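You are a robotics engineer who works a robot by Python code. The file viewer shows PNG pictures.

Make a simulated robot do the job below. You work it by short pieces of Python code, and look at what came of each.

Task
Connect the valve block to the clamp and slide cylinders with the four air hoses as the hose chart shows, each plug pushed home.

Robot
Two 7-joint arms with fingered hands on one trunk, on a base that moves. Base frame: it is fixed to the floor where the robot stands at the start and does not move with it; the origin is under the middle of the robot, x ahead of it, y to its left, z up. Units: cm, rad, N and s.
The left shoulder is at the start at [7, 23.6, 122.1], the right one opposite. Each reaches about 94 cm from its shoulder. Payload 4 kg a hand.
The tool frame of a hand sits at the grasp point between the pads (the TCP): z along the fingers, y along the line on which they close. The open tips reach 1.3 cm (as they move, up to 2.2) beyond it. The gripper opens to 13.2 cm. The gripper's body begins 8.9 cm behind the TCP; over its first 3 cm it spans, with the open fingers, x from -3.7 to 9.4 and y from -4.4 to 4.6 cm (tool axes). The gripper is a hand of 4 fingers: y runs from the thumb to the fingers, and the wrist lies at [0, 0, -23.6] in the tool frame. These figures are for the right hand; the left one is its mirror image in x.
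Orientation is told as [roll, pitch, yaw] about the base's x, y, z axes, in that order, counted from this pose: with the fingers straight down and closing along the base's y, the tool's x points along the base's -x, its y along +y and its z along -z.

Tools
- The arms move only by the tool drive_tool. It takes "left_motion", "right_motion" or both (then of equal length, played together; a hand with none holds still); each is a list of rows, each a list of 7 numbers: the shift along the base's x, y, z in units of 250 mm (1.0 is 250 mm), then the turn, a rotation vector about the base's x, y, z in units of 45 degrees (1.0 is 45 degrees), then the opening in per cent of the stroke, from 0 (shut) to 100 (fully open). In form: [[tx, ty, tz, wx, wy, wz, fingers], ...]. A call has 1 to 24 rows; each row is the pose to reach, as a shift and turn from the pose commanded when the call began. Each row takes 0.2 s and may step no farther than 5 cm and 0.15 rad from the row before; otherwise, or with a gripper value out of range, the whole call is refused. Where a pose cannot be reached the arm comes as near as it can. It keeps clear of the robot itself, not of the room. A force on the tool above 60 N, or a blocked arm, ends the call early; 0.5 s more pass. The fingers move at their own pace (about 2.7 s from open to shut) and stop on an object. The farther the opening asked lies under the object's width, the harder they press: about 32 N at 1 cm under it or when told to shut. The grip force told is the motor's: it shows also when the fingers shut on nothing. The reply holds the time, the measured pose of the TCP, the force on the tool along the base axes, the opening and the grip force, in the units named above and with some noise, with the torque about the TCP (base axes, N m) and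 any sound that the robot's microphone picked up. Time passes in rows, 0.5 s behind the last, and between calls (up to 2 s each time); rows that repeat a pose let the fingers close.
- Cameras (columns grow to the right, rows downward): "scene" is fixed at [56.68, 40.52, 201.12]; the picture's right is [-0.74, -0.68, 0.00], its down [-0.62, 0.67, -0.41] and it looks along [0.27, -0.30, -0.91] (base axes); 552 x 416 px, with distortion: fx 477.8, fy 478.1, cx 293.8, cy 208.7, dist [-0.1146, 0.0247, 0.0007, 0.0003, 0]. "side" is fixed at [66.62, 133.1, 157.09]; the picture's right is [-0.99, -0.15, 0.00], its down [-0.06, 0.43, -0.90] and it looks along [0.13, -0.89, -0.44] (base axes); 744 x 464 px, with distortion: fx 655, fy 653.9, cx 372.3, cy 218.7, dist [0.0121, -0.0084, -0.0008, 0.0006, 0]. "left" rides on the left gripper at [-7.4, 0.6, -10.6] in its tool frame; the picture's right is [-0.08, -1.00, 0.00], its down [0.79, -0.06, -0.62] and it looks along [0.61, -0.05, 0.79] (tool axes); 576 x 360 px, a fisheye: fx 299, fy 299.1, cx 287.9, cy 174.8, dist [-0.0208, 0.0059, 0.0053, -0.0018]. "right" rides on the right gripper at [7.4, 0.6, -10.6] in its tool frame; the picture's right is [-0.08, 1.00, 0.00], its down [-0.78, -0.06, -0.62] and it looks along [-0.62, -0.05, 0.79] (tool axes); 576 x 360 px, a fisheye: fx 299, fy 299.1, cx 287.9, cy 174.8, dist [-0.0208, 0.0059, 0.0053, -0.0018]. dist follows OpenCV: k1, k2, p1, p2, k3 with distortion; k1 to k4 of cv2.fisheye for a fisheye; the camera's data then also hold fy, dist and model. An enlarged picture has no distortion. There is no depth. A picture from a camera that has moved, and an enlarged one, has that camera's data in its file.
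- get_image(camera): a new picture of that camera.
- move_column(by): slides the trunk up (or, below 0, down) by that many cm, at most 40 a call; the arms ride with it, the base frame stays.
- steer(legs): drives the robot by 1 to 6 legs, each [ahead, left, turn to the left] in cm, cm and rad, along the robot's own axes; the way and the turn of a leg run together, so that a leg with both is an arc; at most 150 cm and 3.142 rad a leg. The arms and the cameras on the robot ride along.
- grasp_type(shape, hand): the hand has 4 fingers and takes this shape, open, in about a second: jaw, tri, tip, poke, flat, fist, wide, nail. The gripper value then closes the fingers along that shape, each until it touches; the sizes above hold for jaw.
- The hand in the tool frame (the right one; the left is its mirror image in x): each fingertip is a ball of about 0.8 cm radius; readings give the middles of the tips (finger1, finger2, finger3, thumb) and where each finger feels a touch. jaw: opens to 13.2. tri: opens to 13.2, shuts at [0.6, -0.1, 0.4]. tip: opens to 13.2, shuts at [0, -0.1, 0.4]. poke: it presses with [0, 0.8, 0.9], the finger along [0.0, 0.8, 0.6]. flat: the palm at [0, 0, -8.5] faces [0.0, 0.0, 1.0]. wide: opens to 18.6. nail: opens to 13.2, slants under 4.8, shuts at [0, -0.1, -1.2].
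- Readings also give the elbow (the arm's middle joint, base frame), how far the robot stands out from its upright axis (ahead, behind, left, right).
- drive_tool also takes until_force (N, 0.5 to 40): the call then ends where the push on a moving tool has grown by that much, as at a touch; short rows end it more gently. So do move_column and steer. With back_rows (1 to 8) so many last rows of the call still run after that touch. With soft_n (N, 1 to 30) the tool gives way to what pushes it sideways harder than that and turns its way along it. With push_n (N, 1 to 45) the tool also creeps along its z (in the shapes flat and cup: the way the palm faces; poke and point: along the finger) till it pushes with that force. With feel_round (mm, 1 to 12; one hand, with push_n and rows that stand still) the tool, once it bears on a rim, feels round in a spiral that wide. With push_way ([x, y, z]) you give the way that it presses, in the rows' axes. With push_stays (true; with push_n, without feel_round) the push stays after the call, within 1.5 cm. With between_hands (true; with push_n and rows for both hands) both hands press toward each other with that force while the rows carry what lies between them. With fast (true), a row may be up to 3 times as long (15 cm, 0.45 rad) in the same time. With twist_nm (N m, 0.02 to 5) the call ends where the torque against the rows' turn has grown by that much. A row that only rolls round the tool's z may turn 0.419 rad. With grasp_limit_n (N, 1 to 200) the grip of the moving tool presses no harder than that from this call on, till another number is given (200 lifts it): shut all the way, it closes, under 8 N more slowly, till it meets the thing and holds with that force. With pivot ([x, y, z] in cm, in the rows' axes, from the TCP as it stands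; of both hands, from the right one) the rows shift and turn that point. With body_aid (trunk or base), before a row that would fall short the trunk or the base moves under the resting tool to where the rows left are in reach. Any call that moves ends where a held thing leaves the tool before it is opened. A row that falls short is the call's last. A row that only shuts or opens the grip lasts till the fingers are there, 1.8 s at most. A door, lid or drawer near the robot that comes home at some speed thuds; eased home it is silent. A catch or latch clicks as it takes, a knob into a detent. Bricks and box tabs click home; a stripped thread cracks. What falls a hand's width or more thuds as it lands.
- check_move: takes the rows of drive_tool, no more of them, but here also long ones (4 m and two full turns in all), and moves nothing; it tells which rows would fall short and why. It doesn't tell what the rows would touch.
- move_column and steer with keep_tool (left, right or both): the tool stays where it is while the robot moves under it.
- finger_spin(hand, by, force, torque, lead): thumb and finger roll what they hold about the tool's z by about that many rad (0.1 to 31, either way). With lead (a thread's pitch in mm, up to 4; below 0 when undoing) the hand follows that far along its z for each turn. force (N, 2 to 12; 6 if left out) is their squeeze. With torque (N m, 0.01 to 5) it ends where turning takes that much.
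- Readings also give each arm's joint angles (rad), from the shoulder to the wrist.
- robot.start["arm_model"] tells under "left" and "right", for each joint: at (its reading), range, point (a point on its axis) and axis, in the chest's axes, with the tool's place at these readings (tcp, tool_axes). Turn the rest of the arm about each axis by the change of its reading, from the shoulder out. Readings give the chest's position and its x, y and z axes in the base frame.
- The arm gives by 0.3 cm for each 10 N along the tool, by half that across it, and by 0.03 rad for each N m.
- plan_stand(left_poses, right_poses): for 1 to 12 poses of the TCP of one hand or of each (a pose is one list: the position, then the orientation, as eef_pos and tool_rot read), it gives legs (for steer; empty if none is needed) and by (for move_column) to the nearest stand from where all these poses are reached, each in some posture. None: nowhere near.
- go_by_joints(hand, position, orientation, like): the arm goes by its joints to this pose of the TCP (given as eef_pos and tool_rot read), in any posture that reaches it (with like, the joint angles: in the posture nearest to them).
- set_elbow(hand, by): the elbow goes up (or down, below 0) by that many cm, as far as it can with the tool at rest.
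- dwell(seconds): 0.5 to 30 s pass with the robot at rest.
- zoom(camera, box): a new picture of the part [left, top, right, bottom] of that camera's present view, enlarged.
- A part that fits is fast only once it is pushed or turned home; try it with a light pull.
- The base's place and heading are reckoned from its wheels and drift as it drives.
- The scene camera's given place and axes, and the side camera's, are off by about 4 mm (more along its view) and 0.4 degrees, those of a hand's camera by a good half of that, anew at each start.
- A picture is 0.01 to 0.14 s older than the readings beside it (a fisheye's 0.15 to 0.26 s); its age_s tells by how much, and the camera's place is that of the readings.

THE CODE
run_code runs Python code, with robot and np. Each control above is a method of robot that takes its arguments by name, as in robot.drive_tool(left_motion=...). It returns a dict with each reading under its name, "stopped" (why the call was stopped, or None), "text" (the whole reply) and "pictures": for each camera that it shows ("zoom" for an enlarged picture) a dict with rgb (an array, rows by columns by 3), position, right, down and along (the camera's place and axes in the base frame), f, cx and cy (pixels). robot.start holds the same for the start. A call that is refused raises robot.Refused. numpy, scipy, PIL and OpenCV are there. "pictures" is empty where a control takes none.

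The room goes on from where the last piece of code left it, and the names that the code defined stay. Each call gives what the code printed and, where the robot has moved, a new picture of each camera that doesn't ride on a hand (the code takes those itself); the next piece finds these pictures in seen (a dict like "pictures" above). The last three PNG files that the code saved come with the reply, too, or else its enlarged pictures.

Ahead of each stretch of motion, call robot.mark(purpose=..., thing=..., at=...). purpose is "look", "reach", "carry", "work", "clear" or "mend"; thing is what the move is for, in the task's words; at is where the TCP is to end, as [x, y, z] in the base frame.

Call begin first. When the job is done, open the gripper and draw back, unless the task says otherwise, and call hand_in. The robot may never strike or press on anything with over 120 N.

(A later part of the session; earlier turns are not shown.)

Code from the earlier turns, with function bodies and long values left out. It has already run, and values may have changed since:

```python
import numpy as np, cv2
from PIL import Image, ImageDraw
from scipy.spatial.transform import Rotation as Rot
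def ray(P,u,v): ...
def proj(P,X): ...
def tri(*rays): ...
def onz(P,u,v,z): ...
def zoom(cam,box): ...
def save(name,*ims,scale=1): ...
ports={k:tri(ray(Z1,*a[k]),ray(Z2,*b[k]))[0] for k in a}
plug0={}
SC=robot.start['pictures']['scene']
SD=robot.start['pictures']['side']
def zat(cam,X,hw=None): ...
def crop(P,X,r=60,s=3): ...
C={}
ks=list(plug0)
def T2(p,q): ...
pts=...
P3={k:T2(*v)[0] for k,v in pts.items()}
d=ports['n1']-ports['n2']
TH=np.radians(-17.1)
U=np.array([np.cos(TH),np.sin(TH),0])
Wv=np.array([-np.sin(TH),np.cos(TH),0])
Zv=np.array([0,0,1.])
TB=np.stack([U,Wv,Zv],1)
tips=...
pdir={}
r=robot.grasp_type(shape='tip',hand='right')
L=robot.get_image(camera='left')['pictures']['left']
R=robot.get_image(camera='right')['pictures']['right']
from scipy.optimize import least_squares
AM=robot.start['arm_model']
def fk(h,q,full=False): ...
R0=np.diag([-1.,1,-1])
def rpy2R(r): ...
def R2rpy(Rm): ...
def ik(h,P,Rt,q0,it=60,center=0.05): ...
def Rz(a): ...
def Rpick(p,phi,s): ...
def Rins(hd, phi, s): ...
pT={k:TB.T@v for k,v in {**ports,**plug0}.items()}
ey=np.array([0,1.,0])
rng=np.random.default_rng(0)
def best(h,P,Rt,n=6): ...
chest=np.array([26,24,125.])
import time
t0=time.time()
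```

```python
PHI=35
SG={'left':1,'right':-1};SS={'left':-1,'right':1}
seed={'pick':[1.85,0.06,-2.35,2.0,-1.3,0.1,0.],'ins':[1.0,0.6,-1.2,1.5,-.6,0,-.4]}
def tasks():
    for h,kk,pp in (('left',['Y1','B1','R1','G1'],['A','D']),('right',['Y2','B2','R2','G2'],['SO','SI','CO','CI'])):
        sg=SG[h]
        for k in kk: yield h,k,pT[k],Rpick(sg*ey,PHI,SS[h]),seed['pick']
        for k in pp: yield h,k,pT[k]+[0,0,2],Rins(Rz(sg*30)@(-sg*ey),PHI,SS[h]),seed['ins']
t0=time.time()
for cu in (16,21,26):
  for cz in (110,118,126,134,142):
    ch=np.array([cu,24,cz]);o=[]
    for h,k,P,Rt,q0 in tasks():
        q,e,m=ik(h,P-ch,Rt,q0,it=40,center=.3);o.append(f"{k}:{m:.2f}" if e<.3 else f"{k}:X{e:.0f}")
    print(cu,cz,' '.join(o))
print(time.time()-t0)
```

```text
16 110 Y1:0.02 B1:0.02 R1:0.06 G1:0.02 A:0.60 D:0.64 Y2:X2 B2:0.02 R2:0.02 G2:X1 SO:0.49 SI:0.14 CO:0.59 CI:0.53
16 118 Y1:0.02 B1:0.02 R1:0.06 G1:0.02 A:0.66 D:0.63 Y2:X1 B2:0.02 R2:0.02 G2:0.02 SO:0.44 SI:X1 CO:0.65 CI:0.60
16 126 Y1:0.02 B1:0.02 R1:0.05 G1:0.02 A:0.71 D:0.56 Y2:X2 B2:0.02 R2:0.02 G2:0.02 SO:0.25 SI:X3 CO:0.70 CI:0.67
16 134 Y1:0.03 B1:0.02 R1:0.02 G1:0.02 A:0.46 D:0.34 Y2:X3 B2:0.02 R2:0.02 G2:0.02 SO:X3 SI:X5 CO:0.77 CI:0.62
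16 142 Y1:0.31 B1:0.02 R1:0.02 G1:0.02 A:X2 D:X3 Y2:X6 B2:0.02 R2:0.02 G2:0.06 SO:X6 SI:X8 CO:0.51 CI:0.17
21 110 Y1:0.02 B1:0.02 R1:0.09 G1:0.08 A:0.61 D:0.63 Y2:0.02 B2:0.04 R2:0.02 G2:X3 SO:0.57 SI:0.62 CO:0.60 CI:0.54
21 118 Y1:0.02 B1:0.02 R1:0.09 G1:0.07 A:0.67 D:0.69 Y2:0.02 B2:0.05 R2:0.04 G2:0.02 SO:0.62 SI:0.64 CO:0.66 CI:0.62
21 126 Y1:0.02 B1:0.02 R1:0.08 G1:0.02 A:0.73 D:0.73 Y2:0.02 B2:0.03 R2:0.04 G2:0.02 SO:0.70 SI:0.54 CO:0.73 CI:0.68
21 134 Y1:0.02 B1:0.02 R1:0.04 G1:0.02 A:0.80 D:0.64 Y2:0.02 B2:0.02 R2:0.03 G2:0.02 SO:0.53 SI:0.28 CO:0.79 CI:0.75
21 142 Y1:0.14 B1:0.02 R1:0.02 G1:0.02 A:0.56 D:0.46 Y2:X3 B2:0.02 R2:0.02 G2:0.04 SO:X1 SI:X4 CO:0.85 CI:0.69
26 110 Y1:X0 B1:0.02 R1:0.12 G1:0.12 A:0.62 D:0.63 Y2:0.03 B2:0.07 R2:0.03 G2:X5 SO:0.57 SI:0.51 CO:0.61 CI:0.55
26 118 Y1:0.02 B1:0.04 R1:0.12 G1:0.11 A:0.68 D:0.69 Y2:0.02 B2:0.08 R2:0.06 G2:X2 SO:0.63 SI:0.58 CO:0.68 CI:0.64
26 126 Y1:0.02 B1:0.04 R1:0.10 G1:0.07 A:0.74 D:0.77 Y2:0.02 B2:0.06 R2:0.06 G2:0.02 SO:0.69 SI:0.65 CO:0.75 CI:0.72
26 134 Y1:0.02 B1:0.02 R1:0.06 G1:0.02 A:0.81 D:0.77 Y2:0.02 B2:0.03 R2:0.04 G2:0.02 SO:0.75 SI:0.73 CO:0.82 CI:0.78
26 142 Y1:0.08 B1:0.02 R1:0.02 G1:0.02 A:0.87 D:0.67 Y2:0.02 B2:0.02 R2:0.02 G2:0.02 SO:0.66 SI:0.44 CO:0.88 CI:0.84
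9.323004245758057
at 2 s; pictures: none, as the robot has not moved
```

```python
def pose_b(Pt,Rt): return [float(x) for x in np.r_[TB@Pt,R2rpy(TB@Rt)]]
for PHI in (35,30):
    LP=[pose_b(P,Rt) for h,k,P,Rt,q in tasks() if h=='left'];RP=[pose_b(P,Rt) for h,k,P,Rt,q in tasks() if h=='right']
    r=robot.plan_stand(left_poses=LP,right_poses=RP);print(PHI,r['text'])
PHI=35
for ch in ([24,24,124.],[22,22,128.]):
  ch=np.array(ch)
  for h,k,P,Rt,q0 in tasks():
    q,e,m=ik(h,P-ch,Rt,q0,it=60,center=.3);_,_,pp,_=fk(h,q,True);print(h,k,round(e,1),q,'elbow',pp[3],'wrist',pp[5])
```

```text
35 legs: [[37.5, 0.0, 0.0]]
by: 10.0
30 legs: [[37.5, 0.0, 0.0]]
by: 10.0
left Y1 0.0 [ 1.77  0.66 -2.3   1.58 -1.45 -0.22 -0.64] elbow [35.38 42.99  3.87] wrist [ 52.51  31.78 -18.32]
left B1 0.0 [ 1.84  0.36 -2.37  1.86 -1.43 -0.03 -0.16] elbow [39.35 33.63  6.88] wrist [ 46.44  18.25 -18.21]
left R1 0.0 [ 1.87  0.07 -2.34  2.02 -1.37  0.13  0.21] elbow [40.5  23.94  8.47] wrist [ 39.5    8.56 -18.14]
left G1 0.0 [ 1.84 -0.22 -2.29  1.65 -1.4   0.33  0.11] elbow [39.37 13.61  6.91] wrist [ 43.24  -3.29 -18.2 ]
left A 0.0 [ 1.11  0.63 -1.16  1.32 -0.75  0.1  -0.56] elbow [ 33.83  41.78 -12.09] wrist [ 62.14  23.09 -17.45]
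left D 0.0 [ 1.11  0.41 -1.16  1.26 -0.73 -0.06 -0.52] elbow [ 36.84  34.81 -13.37] wrist [ 62.17  11.82 -17.32]
right Y2 0.0 [ 1.77 -0.28 -2.38  1.23 -1.45  0.38 -0.23] elbow [ 39.23 -11.75   4.25] wrist [ 52.47   3.75 -18.01]
right B2 0.0 [ 1.85  0.11 -2.35  1.77 -1.41  0.13 -0.05] elbow [ 40.69 -25.25   7.5 ] wrist [ 46.87  -9.61 -17.88]
right R2 0.0 [ 1.9   0.38 -2.42  2.13 -1.41 -0.06  0.05] elbow [ 38.64 -34.63   8.46] wrist [ 39.49 -18.99 -17.61]
right G2 0.0 [ 1.92  0.75 -2.48  2.04 -1.45 -0.27 -0.32] elbow [ 32.68 -45.69   6.99] wrist [ 41.58 -30.86 -17.75]
right SO 0.0 [ 1.27  0.64 -1.27  1.05 -0.8   0.36 -0.64] elbow [ 35.22 -41.93  -7.83] wrist [ 66.85 -31.29 -14.89]
right SI 0.0 [ 1.37  0.73 -1.45  0.84 -0.82  0.65 -0.76] elbow [ 34.12 -44.41  -5.07] wrist [ 66.73 -43.49 -14.66]
right CO 0.0 [ 1.02  0.88 -1.11  1.53 -0.74  0.16 -0.56] elbow [ 28.05 -48.54 -11.47] wrist [ 57.16 -31.29 -17.44]
right CI 0.0 [ 1.07  1.03 -1.17  1.38 -0.78  0.43 -0.68] elbow [ 25.09 -51.85  -8.57] wrist [ 57.1  -43.52 -17.26]
left Y1 0.0 [ 1.58  0.69 -2.13  1.38 -1.45 -0.34 -0.8 ] elbow [35.26 43.5  -1.19] wrist [ 54.51  33.78 -22.32]
left B1 0.0 [ 1.71  0.4  -2.33  1.71 -1.45 -0.14 -0.27] elbow [39.47 35.16  2.46] wrist [ 48.44  20.25 -22.21]
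left R1 0.0 [ 1.75  0.13 -2.36  1.9  -1.4   0.02  0.11] elbow [41.2  26.06  4.18] wrist [ 41.5   10.56 -22.14]
left G1 0.0 [ 1.7  -0.17 -2.31  1.54 -1.44  0.21  0.03] elbow [40.48 15.44  2.56] wrist [ 45.25  -1.29 -22.2 ]
left A 0.0 [ 1.08  0.58 -1.17  1.14 -0.73  0.19 -0.68] elbow [ 34.33  40.18 -13.21] wrist [ 64.14  25.09 -21.45]
left D 0.0 [ 1.08  0.38 -1.16  1.1  -0.7   0.02 -0.64] elbow [ 36.7   33.64 -14.54] wrist [ 64.17  13.82 -21.32]
right Y2 0.3 [ 1.62 -0.38 -2.46  0.96 -1.45  0.4  -0.34] elbow [38.25 -8.76 -0.79] wrist [ 54.36   5.56 -21.93]
right B2 0.0 [ 1.71  0.06 -2.32  1.58 -1.44  0.08 -0.12] elbow [ 41.43 -23.33   2.86] wrist [ 48.87  -7.61 -21.88]
right R2 0.0 [ 1.77  0.32 -2.39  1.97 -1.42 -0.1   0.02] elbow [ 40.06 -32.56   4.47] wrist [ 41.49 -16.99 -21.61]
right G2 0.0 [ 1.75  0.68 -2.38  1.9  -1.45 -0.3  -0.33] elbow [ 34.91 -43.76   3.04] wrist [ 43.58 -28.86 -21.75]
right SO 0.0 [ 1.25  0.51 -1.31  0.84 -0.76  0.4  -0.72] elbow [ 37.1  -37.84  -9.16] wrist [ 68.85 -29.29 -18.89]
right SI 0.0 [ 1.35  0.6  -1.56  0.65 -0.71  0.74 -0.74] elbow [ 36.46 -40.41  -6.51] wrist [ 68.73 -41.49 -18.66]
right CO 0.0 [ 0.98  0.77 -1.11  1.39 -0.72  0.16 -0.64] elbow [ 29.84 -45.66 -13.69] wrist [ 59.16 -29.29 -21.44]
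right CI 0.0 [ 1.04  0.92 -1.18  1.25 -0.75  0.41 -0.75] elbow [ 27.41 -49.4  -10.72] wrist [ 59.1  -41.52 -21.26]
at 2 s; pictures: scene, side
```

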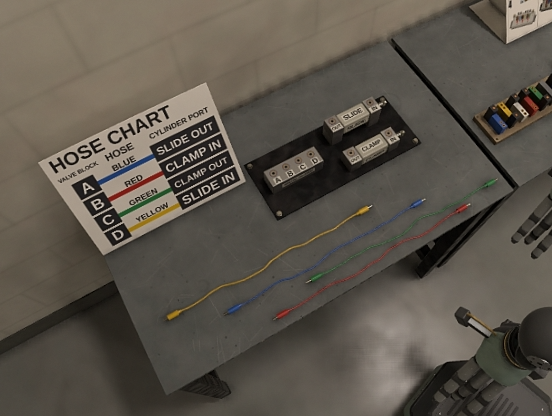

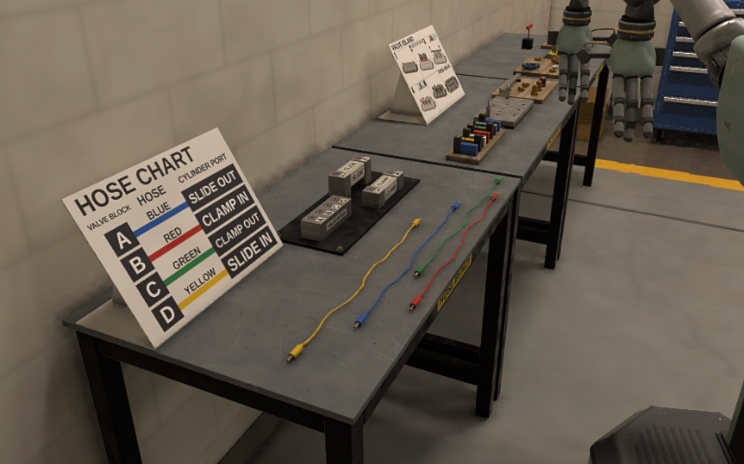

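```python
goal=TB@np.array([25,24,0.]);x0,y0,h0=r['robot x, y, heading'] if 'robot x, y, heading' in r else (-0.22,0.33,0.004)
dth=TH-h0;dl=np.array([[np.cos(h0),np.sin(h0)],[-np.sin(h0),np.cos(h0)]])@(goal[:2]-[x0,y0])
V=np.array([[np.sin(dth),-(1-np.cos(dth))],[1-np.cos(dth),np.sin(dth)]])/dth
leg=np.linalg.solve(V,dl);print(goal,leg,dth)
robot.mark(purpose='reach',thing='air hoses (stand at the bench)',at=[float(x) for x in goal+TB@np.array([44,-20.4,116.3])])
S=robot.steer(legs=[[float(leg[0]),float(leg[1]),float(dth)]]);print(S['text'])
L=robot.get_image(camera='left')['pictures']['left'];R=robot.get_image(camera='right')['pictures']['right']
save('a.png',L,R,scale=1.5)
```

```text
[30.95 15.59  0.  ] [28.71 19.74] -0.3024513020910304
time_s: 4.5
left_eef_pos: [72.38, 16.26, 119.63]
left_tool_rot: [0.001, 0.003, -0.299]
left_ft_force: [-0.1, 0.1, -0.1]
left_wrist_torque: [-0.04, 0.01, 0.01]
left_finger_gap: 13.22
left_gripper_force: 0.0
left_shape: tip
left_fingertips: [[-2.34, 10.22, -1.21], [0.07, 7.35, 0.54], [2.25, 10.15, -1.13], [0.08, -7.6, 0.39]]
left_joint angles: [2.583, 0.555, -1.834, 2.047, -1.461, 0.887, -1.717]
left_elbow: [66.16, 45.81, 148.15]
right_eef_pos: [67.25, -17.35, 116.26]
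right_tool_rot: [0.0, 0.002, -0.3]
right_ft_force: [0.7, 1.2, 0.3]
right_wrist_torque: [-0.03, 0.02, -0.01]
right_finger_gap: 13.19
right_gripper_force: 0.1
right_shape: tip
right_fingertips: [[2.3, 10.17, -1.27], [0.02, 7.39, 0.55], [-2.25, 10.2, -1.22], [-0.01, -7.63, 0.37]]
right_joint angles: [2.566, 0.658, -2.042, 1.99, -1.461, 0.764, 1.185]
right_elbow: [41.63, -32.65, 145.85]
trunk travel left (down, up): [-70.0, 24.0]
robot x, y, heading: [31.24, 15.04, -0.302]
stands out: [49.5, 28.8, 46.5, 50.3]
chest position: [31.64, 15.08, 121.96]
chest axes: [[0.9547, -0.2976, -0.0037], [0.2976, 0.9547, -0.0001], [0.0036, -0.0011, 1.0]]
at 5 s; pictures: scene, side, a.png
```

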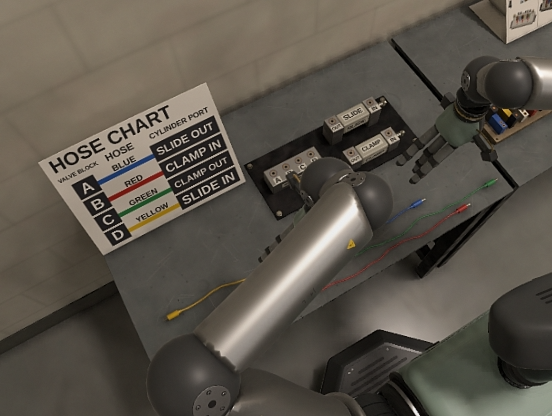

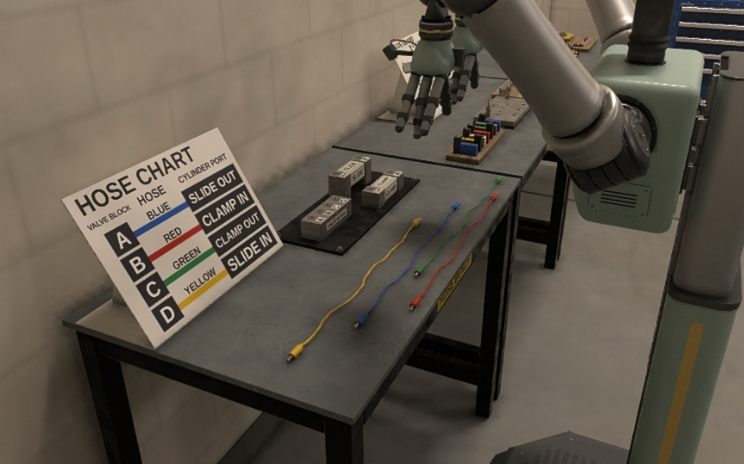

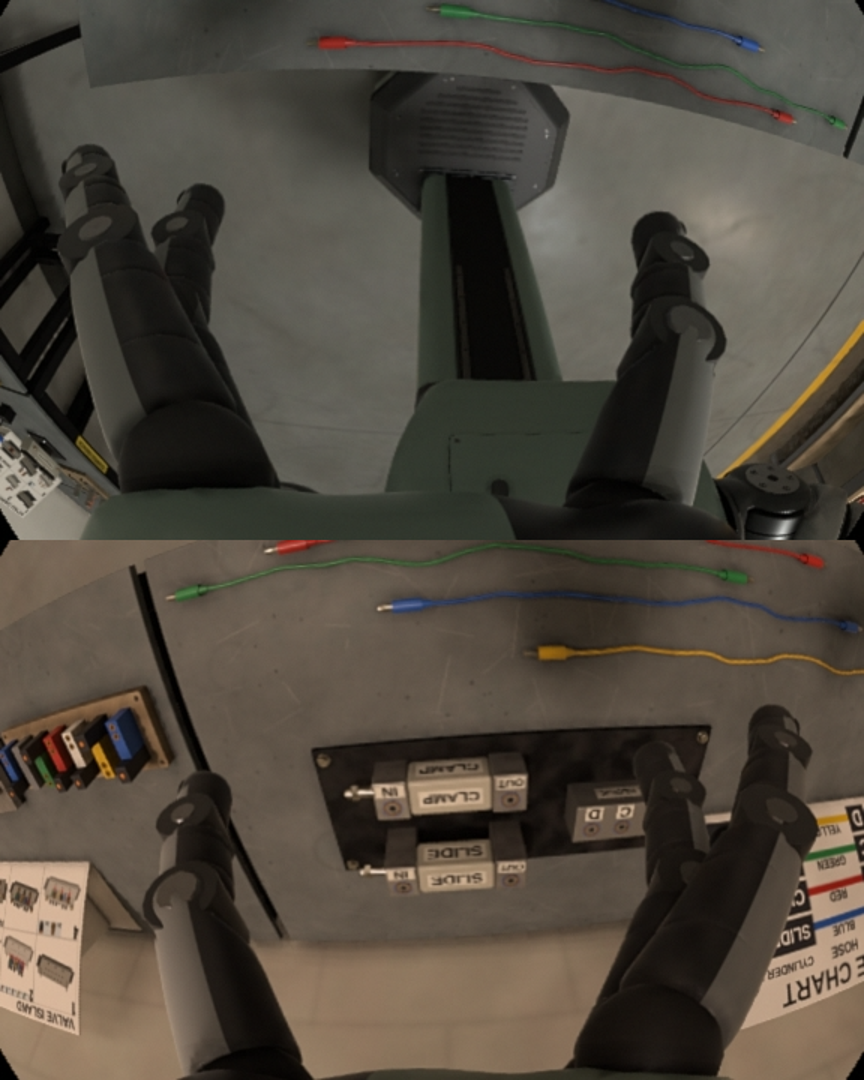

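```python
allp={**ports,**plug0}
obsR={'CI':(393,808),'CO':(511,799),'SI':(403,886),'SO':(511,880),'D':(591,829),'C':(622,827),'Y2':(552,653),'B2':(407,606),'G2':(188,593),'G1':(735,576),'R1':(812,561),'B1':(849,626),'n2':(323,761),'n1':(703,737)}
obsL={'R1':(334,43),'G1':(458,12),'B2':(747,44),'R2':(784,117),'G2':(834,121)}
def res(x):
    o=[]
    for P,ob,off in ((R,obsR,540),(L,obsL,0)):
        for k,p in ob.items():
            X=Rot.from_rotvec(x[3:]*.01).apply(allp[k]-ports['D'])+ports['D']+x[:3]
            o+=list(proj(P,X)-[(p[0]+.5)/1.5-.5,(p[1]-off+.5)/1.5-.5])
    return np.array(o)
s=least_squares(res,np.zeros(6));print(s.x,np.std(s.fun));print(s.fun.reshape(-1,2).T)
est={k:TB.T@(Rot.from_rotvec(s.x[3:]*.01).apply(allp[k]-ports['D'])+ports['D']+s.x[:3]) for k in allp}
for k in est: print(k,est[k])
```

```text
[ 0.1  -0.04 -1.    0.79 -0.91  0.34] 1.2609587685122199
[[ 1.19 -0.21  1.35 -0.09  0.11 -0.68  0.11  2.06  4.08 -2.15 -0.42  0.28  2.79  0.46  3.15  2.57  2.05  0.22  2.48]
 [-0.62  0.25  0.37 -0.16  0.41 -0.07 -0.01 -0.67 -1.2   0.78  0.57  1.01 -0.48  1.41  0.61  0.73  1.2   1.29  1.98]]
A [95.88 30.31 90.1 ]
B [95.85 26.65 90.17]
C [95.91 22.79 90.13]
D [95.95 19.04 90.12]
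SO [100.66   9.47  92.49]
SI [100.58  -2.74  92.59]
CO [90.99  9.46 89.88]
CI [90.97 -2.77 89.93]
n1 [86.83 33.93 86.05]
n2 [ 87.03 -10.11  85.84]
Y1 [76.47 69.31 85.71]
B1 [70.44 55.76 85.64]
R1 [63.54 46.06 85.57]
G1 [67.33 34.21 85.41]
Y2 [76.63 14.17 85.45]
B2 [71.07  0.78 85.4 ]
R2 [63.72 -8.62 85.53]
G2 [ 65.86 -20.48  85.29]
at 5 s; pictures: none, as the robot has not moved
```

```python
from scipy.spatial.transform import Slerp
from scipy.interpolate import CubicSpline,PchipInterpolator
def meas(h,S_=None):
    S_=S_ or S
    return TB.T@np.array(S_[h+'_eef_pos']),TB.T@rpy2R(S_[h+'_tool_rot'])
CMD={h:list(meas(h))+[100.] for h in ('left','right')}
def ease(n,a=.25,b=.25):
    t=np.linspace(0,1,400);v=np.minimum(1,np.minimum((t+1e-3)/max(a,1e-6),(1-t+1e-3)/max(b,1e-6)));s=np.cumsum(v);s=(s-s[0])/(s[-1]-s[0])
    return np.interp(np.arange(1,n+1)/n,t,s)
def traj(h,wps,n,ts=None,a=.25,b=.25):
    W=[CMD[h]]+[list(w) for w in wps]
    for i in range(1,len(W)):
        for j in range(3):
            if W[i][j] is None: W[i][j]=W[i-1][j]
    Ps=np.array([w[0] for w in W],float);Rs=Rot.from_matrix(np.array([w[1] for w in W]));G=np.array([w[2] for w in W],float)
    if ts is None:
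        d=[max(np.linalg.norm(Ps[i+1]-Ps[i])/5,(Rs[i+1]*Rs[i].inv()).magnitude()/.15,1e-3) for i in range(len(W)-1)]
        ts=np.r_[0,np.cumsum(d)]/sum(d)
    else: ts=np.r_[0,ts]
    s=np.clip(ease(n,a,b),0,ts[-1])
    Pp=PchipInterpolator(ts,Ps)(s);Rr=Slerp(ts,Rs)(s).as_matrix();g=np.interp(s,ts,G)
    return [[Pp[i],Rr[i],g[i]] for i in range(n)]
def rows(h,T):
    P0,R0_,_=CMD[h];o=[]
    for P,Rm,g in T:
        o.append([float(x) for x in np.r_[TB@(P-P0)/25,TB@Rot.from_matrix(Rm@R0_.T).as_rotvec()/(np.pi/4),np.clip(g,0,100)]])
    return o
def steps(h,T):
    W=[CMD[h]]+T
    return round(max(np.linalg.norm(W[i+1][0]-W[i][0]) for i in range(len(T))),2),round(max(Rot.from_matrix(W[i+1][1]@W[i][1].T).magnitude() for i in range(len(T))),3)
def check(**T):
    for h in T: print(h,'steps',steps(h,T[h]))
    print(robot.check_move(**{h+'_motion':rows(h,T[h]) for h in T})['text'])
def show(hs=('left','right')):
    print('t',S['time_s'],'stopped:',S['stopped'],'| chest z',S['chest position'][2])
    for h in hs:
        P,Rm=meas(h);print(h,'P',P,'dP',P-CMD[h][0],'dR',np.degrees(Rot.from_matrix(Rm@CMD[h][1].T).as_rotvec()),'F',TB.T@S[h+'_ft_force'],'T',TB.T@S[h+'_wrist_torque'],'gap',S[h+'_finger_gap'],'grip',S[h+'_gripper_force'])
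        print('   tips',S[h+'_fingertips'],'q',S[h+'_joint angles'])
    known=('time_s','left_eef','left_tool','left_ft','left_wrist','left_finger_gap','left_fingertips','left_gripper','left_shape','left_joint','left_elbow','right_eef','right_tool','right_ft','right_wrist','right_finger_gap','right_fingertips','right_gripper','right_shape','right_joint','right_elbow','trunk travel','robot x','stands out','chest')
    for l in S['text'].split('\n'):
        if not l.startswith(known): print('  >>',l)
def go(left=None,right=None,quiet=False,**kw):
    global S
    T={h:t for h,t in (('left',left),('right',right)) if t is not None}
    S=robot.drive_tool(**{h+'_motion':rows(h,T[h]) for h in T},**kw)
    for h in T:
        if S['stopped'] or 'push_n' in kw or 'soft_n' in kw: CMD[h]=list(meas(h))+[T[h][-1][2]]
        else: CMD[h]=list(T[h][-1])
    if not quiet: show(list(T))
    return S
def mark(p,thing,Pt): robot.mark(purpose=p,thing=thing,at=[round(float(x),1) for x in TB@np.array(Pt)])
def pct(gap): return gap/13.2*100
pdT={k:TB.T@v for k,v in pdir.items()}
def pickR(h,k): return Rpick(pdT[k],PHI,SS[h])
TL=traj('left',[(est['Y1']+[0,0,7],pickR('left','Y1'),pct(3.2))],18)
TR=traj('right',[(est['Y2']+[0,0,7],pickR('right','Y2'),pct(3.2))],18)
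check(left=TL,right=TR)
TL2=TL+[[est['Y1'],pickR('left','Y1'),20]];TR2=TR+[[est['Y2'],pickR('right','Y2'),20]]
check(left=TL2,right=TR2)
```

```text
left steps (np.float64(3.24), 0.122)
right steps (np.float64(2.01), 0.122)
every row is in reach
left fingertips at the last pose, as now bent (base frame): [[84.0, 48.1, 95.2], [86.4, 46.4, 92.5], [82.8, 44.5, 92.6], [100.6, 41.7, 92.6]]
right fingertips at the last pose, as now bent (base frame): [[67.1, -7.1, 94.9], [70.0, -7.1, 92.2], [68.2, -3.5, 92.2], [84.3, -11.6, 92.3]]
left steps (np.float64(7.0), 0.122)
right steps (np.float64(7.0), 0.122)
every row is in reach
left fingertips at the last pose, as now bent (base frame): [[84.0, 48.1, 88.2], [86.4, 46.4, 85.5], [82.8, 44.5, 85.6], [100.6, 41.7, 85.6]]
right fingertips at the last pose, as now bent (base frame): [[67.1, -7.1, 87.9], [70.0, -7.1, 85.2], [68.2, -3.5, 85.2], [84.3, -11.6, 85.3]]
at 5 s; pictures: scene, side
```

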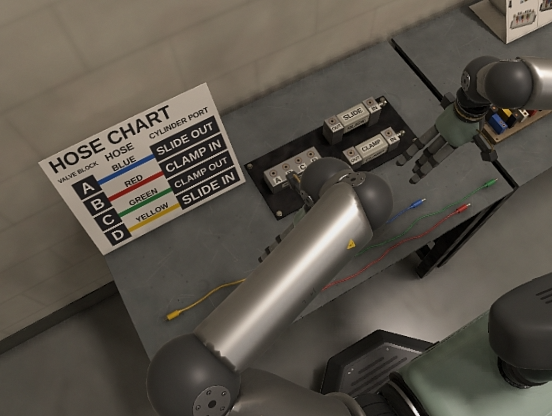

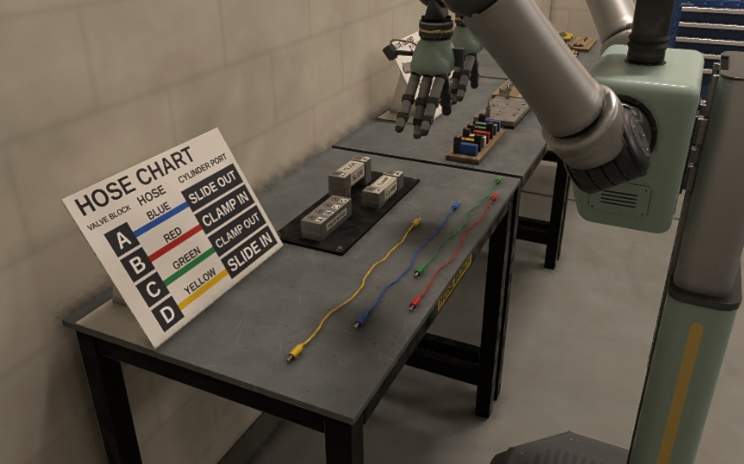

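```python
TL=traj('left',[(est['Y1']+[0,-.5,5.5],pickR('left','Y1'),pct(2.8))],17)
TR=traj('right',[(est['Y2']+[0,.5,5.5],pickR('right','Y2'),pct(2.8))],17)
mark('reach','yellow hose plugs',est['Y1'])
go(TL,TR)
def img(h): return robot.get_image(camera=h)['pictures'][h]
L=img('left');R=img('right');save('a.png',L,R,scale=1.5)
def hz(h,Xt,hw=48,P=None):
    P=P or img(h);u,v=proj(P,TB@np.array(Xt));hh=hw*360/576
    u=np.clip(u,hw,576-hw);v=np.clip(v,hh,360-hh)
    return zoom(h,[u-hw,v-hh,u+hw,v+hh])
zl=hz('left',est['Y1'],80,L);zr=hz('right',est['Y2'],80,R);save('b.png',zl,zr,scale=1.5)
```

```text
t 9.1 stopped: None | chest z 122.1
left P [76.33 68.78 91.4 ] dP [-0.14 -0.02  0.19] dR [ 0.01  0.09 -0.05] F [-0.2  -0.37  0.1 ] T [ 0.01 -0.02  0.  ] gap 2.78 grip 0.0
   tips [[-2.22, 10.3, -1.17], [0.02, 2.17, 0.49], [2.3, 10.24, -1.24], [-0.07, -2.33, 0.36]] q [2.11, 0.6, -2.574, 1.819, -1.356, -0.037, -0.55]
right P [76.35 14.52 91.17] dP [-0.28 -0.15  0.22] dR [-0.18 -0.09 -0.5 ] F [ 0.67  0.21 -0.5 ] T [-0.    0.01  0.01] gap 2.81 grip 0.2
   tips [[2.26, 10.13, -0.94], [-0.02, 2.27, 0.42], [-2.3, 10.06, -1.03], [0.01, -2.26, 0.23]] q [2.053, -0.346, -2.459, 1.466, -1.267, 0.62, -0.075]
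  >> left joints allow a turn about the tool's z of: [2.443, -3.491]
  >> right joints allow a turn about the tool's z of: [3.142, -0.175]
at 9 s; pictures: scene, side, a.png, b.png
```

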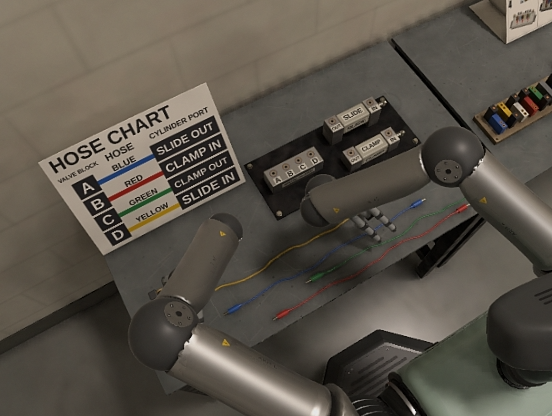

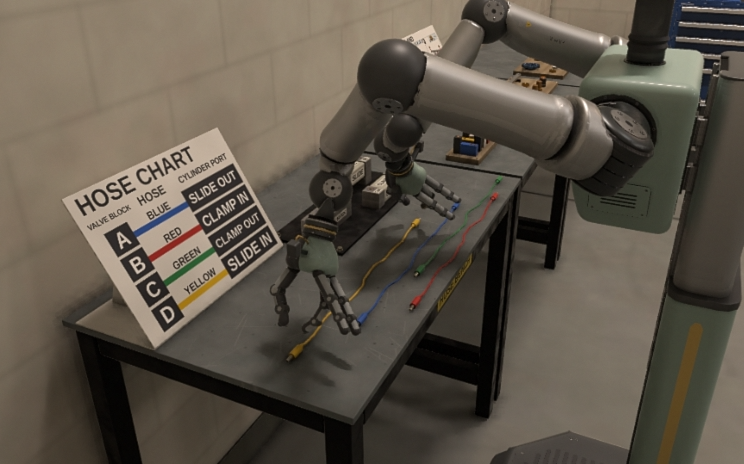

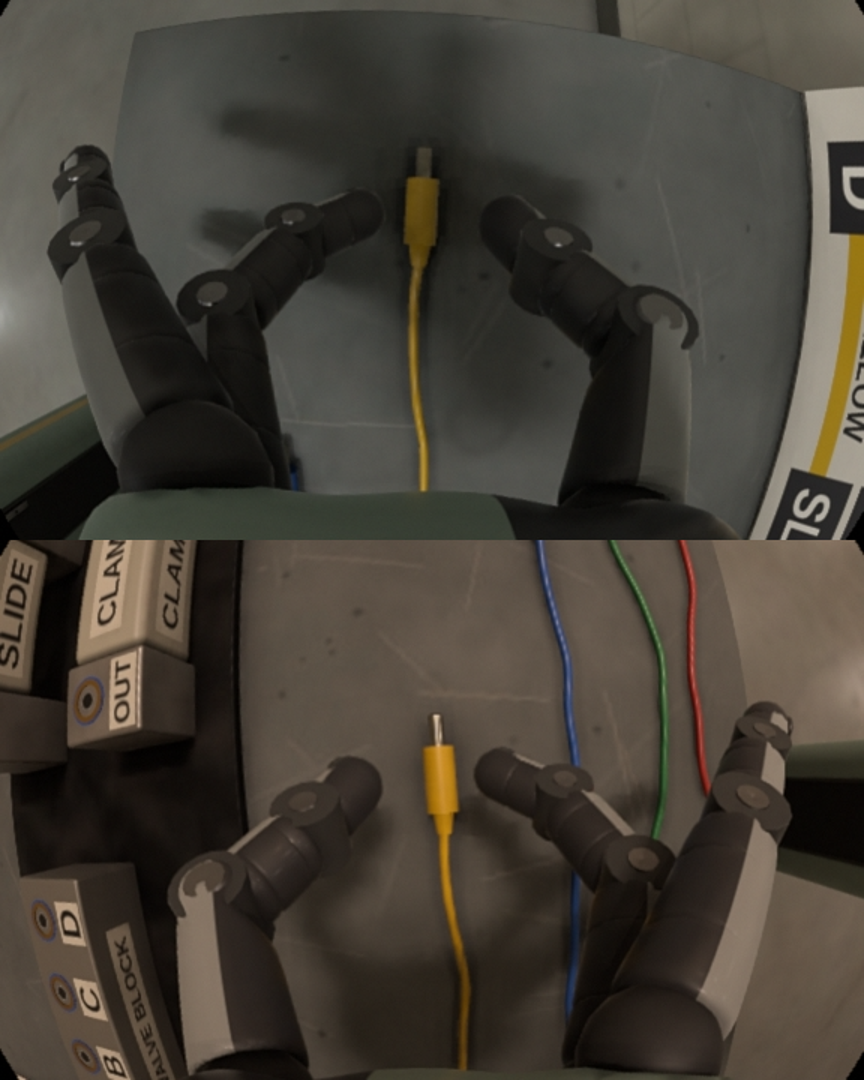

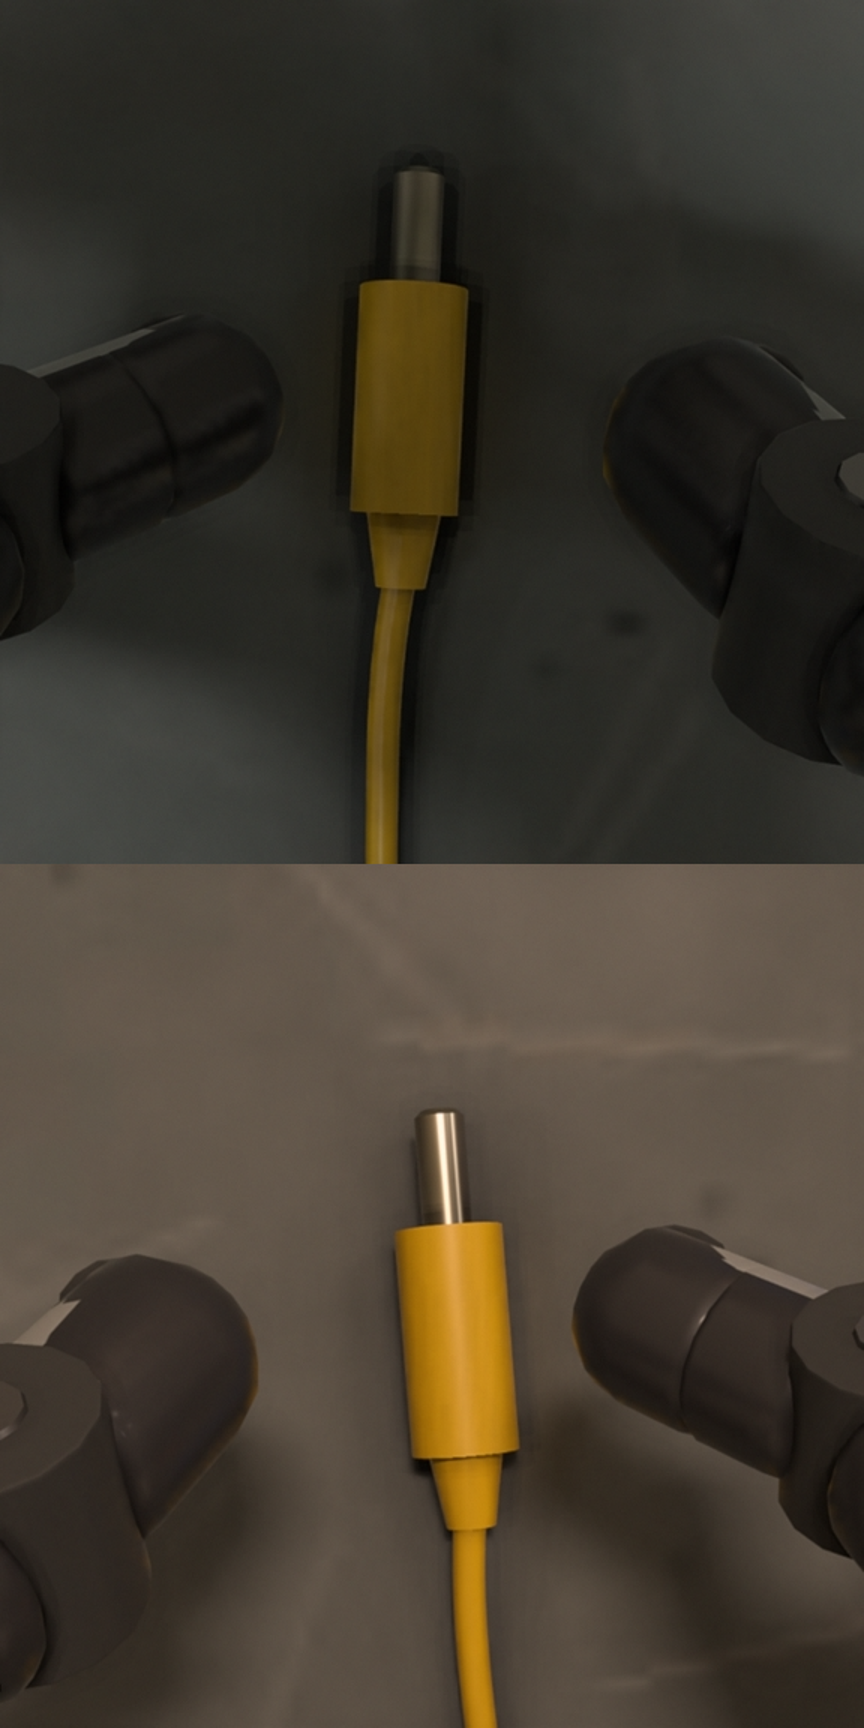

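```python
def up(P,s):
    Q={k:P[k] for k in P if k!='rgb'};im=Image.fromarray(P['rgb']);Q['rgb']=np.array(im.resize((int(im.width*s),int(im.height*s)),Image.BICUBIC))
    Q['f']=P['f']*s;Q['fy']=P.get('fy',P['f'])*s;Q['cx']=(P['cx']+.5)*s-.5;Q['cy']=(P['cy']+.5)*s-.5
    return Q
def tab(P):
    Q=dict(P)
    for k in ('position','right','down','along'): Q[k]=TB.T@np.array(P[k])
    return Q
def bright(im,g=.6): return (255*(im/255.)**g).astype(np.uint8)
for h,z in (('left',zl),('right',zr)):
    print({k:z[k] for k in z if k!='rgb'})
ZL=tab(up(zl,1.5));ZR=tab(up(zr,1.5))
for h,Q,cs in (('left',ZL,[(359,281),(468,287),(351,511),(458,516)]),('right',ZR,[(395,365),(501,358),(413,593),(519,586)])):
    for z in (85.4,85.7,86.0):
        X=np.array([onz(Q,*c,z) for c in cs]);d=X[:2].mean(0)-X[2:].mean(0)
        print(h,z,X.mean(0),'len',np.linalg.norm(d).round(3),'dia',((np.linalg.norm(X[0]-X[1])+np.linalg.norm(X[2]-X[3]))/2).round(3),'ang',np.degrees(np.arctan2(d[1],d[0])).round(1))
# triangulate Y2 from the earlier right picture
ims=[]
for h,Q in (('left',ZL),('right',ZR)):
    P,Rm=meas(h);im=Image.fromarray(bright(Q['rgb']));d=ImageDraw.Draw(im)
    for i in (1,3):
        X=P+Rm@np.array(S[h+'_fingertips'][i]);u,v=proj(Q,X);r_=.8*Q['f']/((X-Q['position'])@Q['along']);print(h,i,X,u,v,r_)
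        d.ellipse([u-r_,v-r_,u+r_,v+r_],outline='red')
    ims.append(np.array(im))
save('a.png',np.hstack(ims))
```

```text
{'position': array([ 92.69,  43.4 , 104.26]), 'right': array([ 0.97, -0.25,  0.04]), 'down': array([-0.25, -0.97,  0.06]), 'along': array([ 0.03, -0.07, -1.  ]), 'f': 1024.0, 'cx': 295.8, 'cy': 381.6, 'age_s': 0.232}
{'position': array([ 76.79,  -8.32, 104.01]), 'right': array([-0.93,  0.37, -0.05]), 'down': array([0.36, 0.93, 0.05]), 'along': array([ 0.06,  0.03, -1.  ]), 'f': 1027.3, 'cx': 284.4, 'cy': 368.3, 'age_s': 0.191}
left 85.4 [76.16 69.8  85.4 ] len 2.793 dia 1.321 ang 90.5
left 85.7 [76.16 69.78 85.7 ] len 2.749 dia 1.3 ang 90.5
left 86.0 [76.15 69.77 86.  ] len 2.705 dia 1.279 ang 90.5
right 85.4 [76.36 14.64 85.4 ] len 2.756 dia 1.282 ang -89.8
right 85.7 [76.35 14.64 85.7 ] len 2.711 dia 1.261 ang -89.8
right 86.0 [76.34 14.64 86.  ] len 2.667 dia 1.24 ang -89.8
left 1 [74.16 69.08 90.99] 184.873702494776 435.1072650224256 93.50617141790032
left 3 [78.66 69.02 91.14] 708.9242684994151 468.476650284907 93.09765678244453
right 1 [74.07 14.33 90.81] 705.198785145132 420.9019654061658 94.37374265155744
right 3 [78.6  14.34 90.99] 173.0461275333008 463.41490601396293 94.00466695917746
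at 9 s; pictures: a.png
```

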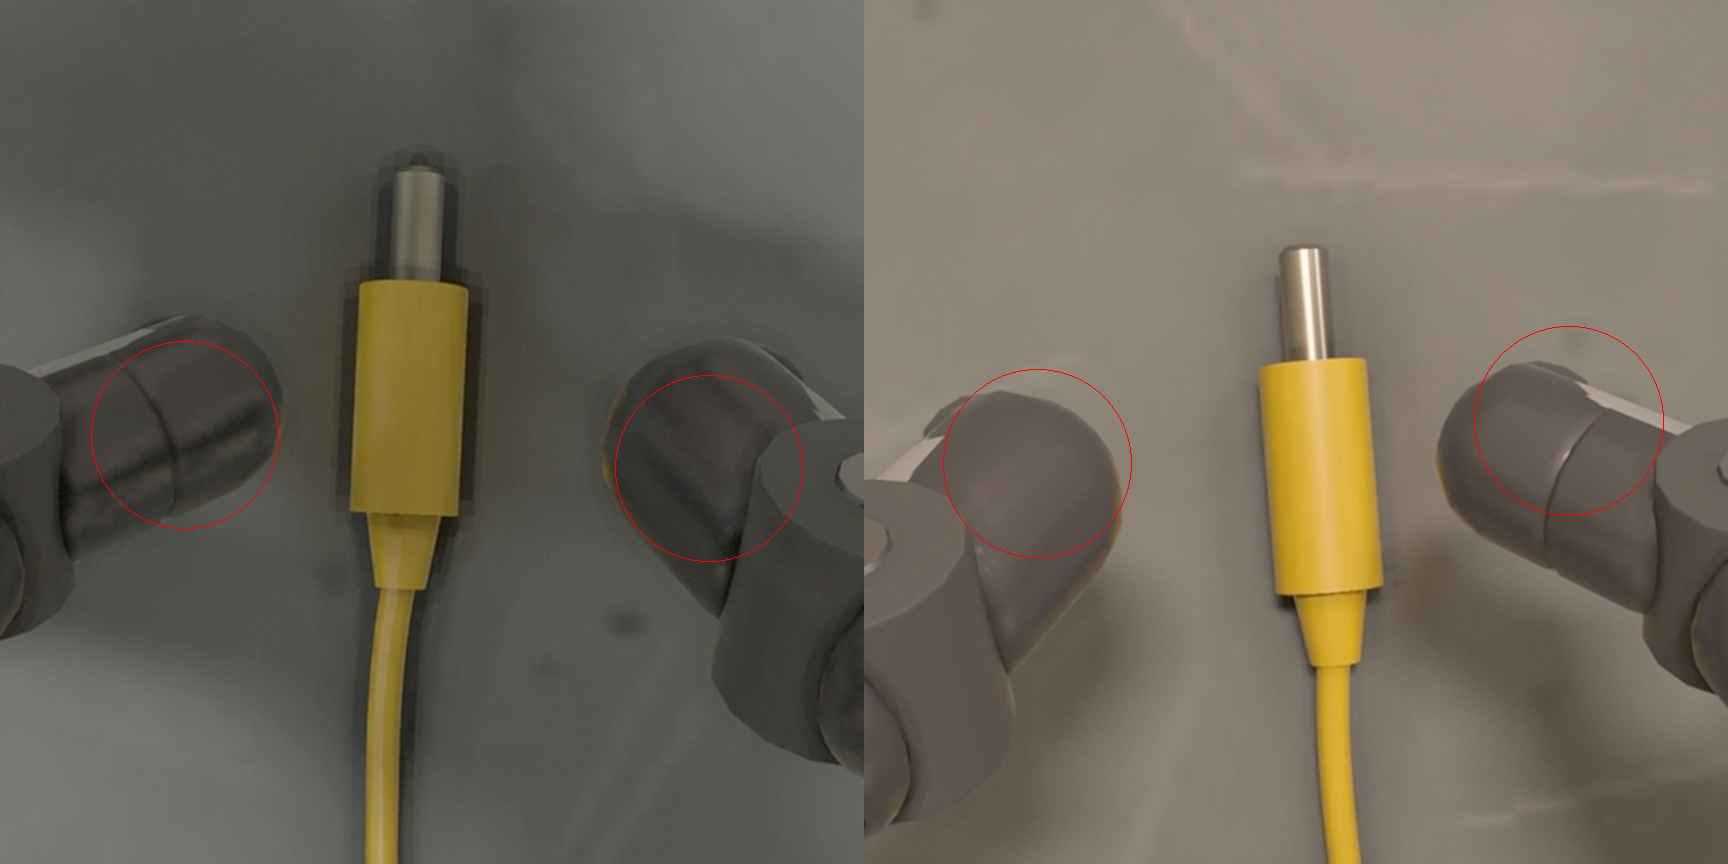

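```python
# mount corrections (camera position shift in its own right/down/along axes)
COR={'left':np.array([0.0,0.24,0.]),'right':np.array([0.21,-0.23,0.])}
def fix(h,P):
    Q=tab(P);Q['position']=Q['position']+COR[h][0]*Q['right']+COR[h][1]*Q['down']+COR[h][2]*Q['along'];return Q
MID=np.array([0,-.03,.42])
def rolled(h,p,deg=2):
    Rm=Rpick(p,PHI,SS[h]);ax=np.cross(Rm[:,1],Zv);ax/=np.linalg.norm(ax)
    return Rot.from_rotvec(ax*np.radians(deg)).as_matrix()@Rm
def grasp_pose(h,c,ang,zt):
    p=np.array([np.cos(np.radians(ang)),np.sin(np.radians(ang)),0]);Rm=rolled(h,p)
    X=np.array([c[0],c[1],zt+.8])-.15*p
    return X-Rm@MID,Rm
gl=grasp_pose('left',(76.16,69.53),90.5,85.0);gr=grasp_pose('right',(76.14,14.41),-89.8,85.0)
print(gl[0],gr[0],gl[1][:,1],gr[1][:,1])
for h in CMD: CMD[h]=list(meas(h))+[CMD[h][2]]
TL=traj('left',[(gl[0]+[0,0,1.0],gl[1],pct(2.4))],4);TR=traj('right',[(gr[0]+[0,0,1.0],gr[1],pct(2.4))],4)
for T,g in ((TL,gl),(TR,gr)):
    for dz in (.7,.4,.15,-.1,-.35,-.6): T.append([g[0]+[0,0,dz],g[1],pct(2.4)])
mark('reach','yellow hose plugs',gl[0])
go(TL,TR,until_force=2.5)
zl=hz('left',meas('left')[0],80);zr=hz('right',meas('right')[0],80);save('a.png',np.hstack([bright(zl['rgb']),bright(zr['rgb'])]),scale=1.5)
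save('b.png',zoom('side',[250,290,370,370]),zoom('side',[370,180,490,260]))
```

```text
[76.15 69.14 86.14] [76.12 14.8  86.14] [-1.   -0.01  0.03] [-1.   -0.    0.03]
t 12.1 stopped: stopped in row 8 (left hand): the force on the tool changed by as much as was asked; the commanded pose now lies on the row's line, as far along as the tool got | chest z 122.11
left P [76.05 69.16 86.46] dP [0. 0. 0.] dR [0. 0. 0.] F [0.03 1.26 1.4 ] T [-0.   -0.03  0.02] gap 2.57 grip 0.0
   tips [[-2.22, 10.3, -1.17], [-0.01, 1.99, 0.52], [2.3, 10.24, -1.24], [-0.09, -2.13, 0.3]] q [1.974, 0.583, -2.56, 1.728, -1.325, -0.068, -0.552]
right P [76.18 14.82 86.62] dP [0. 0. 0.] dR [0. 0. 0.] F [-0.37  0.2   1.  ] T [-0.01 -0.02 -0.02] gap 2.48 grip 0.0
   tips [[2.3, 9.89, -0.93], [0.03, 1.98, 0.47], [-2.38, 9.85, -0.85], [-0.01, -2.28, 0.39]] q [1.92, -0.349, -2.47, 1.391, -1.285, 0.553, -0.112]
  >> left_touch: [-, -, -, [0.65, -2.42, 1.42]]
  >> right_touch: [-, -, -, [-0.63, -2.48, 1.5]]
  >> left joints allow a turn about the tool's z of: [2.443, -3.491]
  >> right joints allow a turn about the tool's z of: [3.142, -0.349]
  >> stopped in row 8 (left hand): the force on the tool changed by as much as was asked; the commanded pose now lies on the row's line, as far along as the tool got
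at 12 s; pictures: scene, side, a.png, b.png
```

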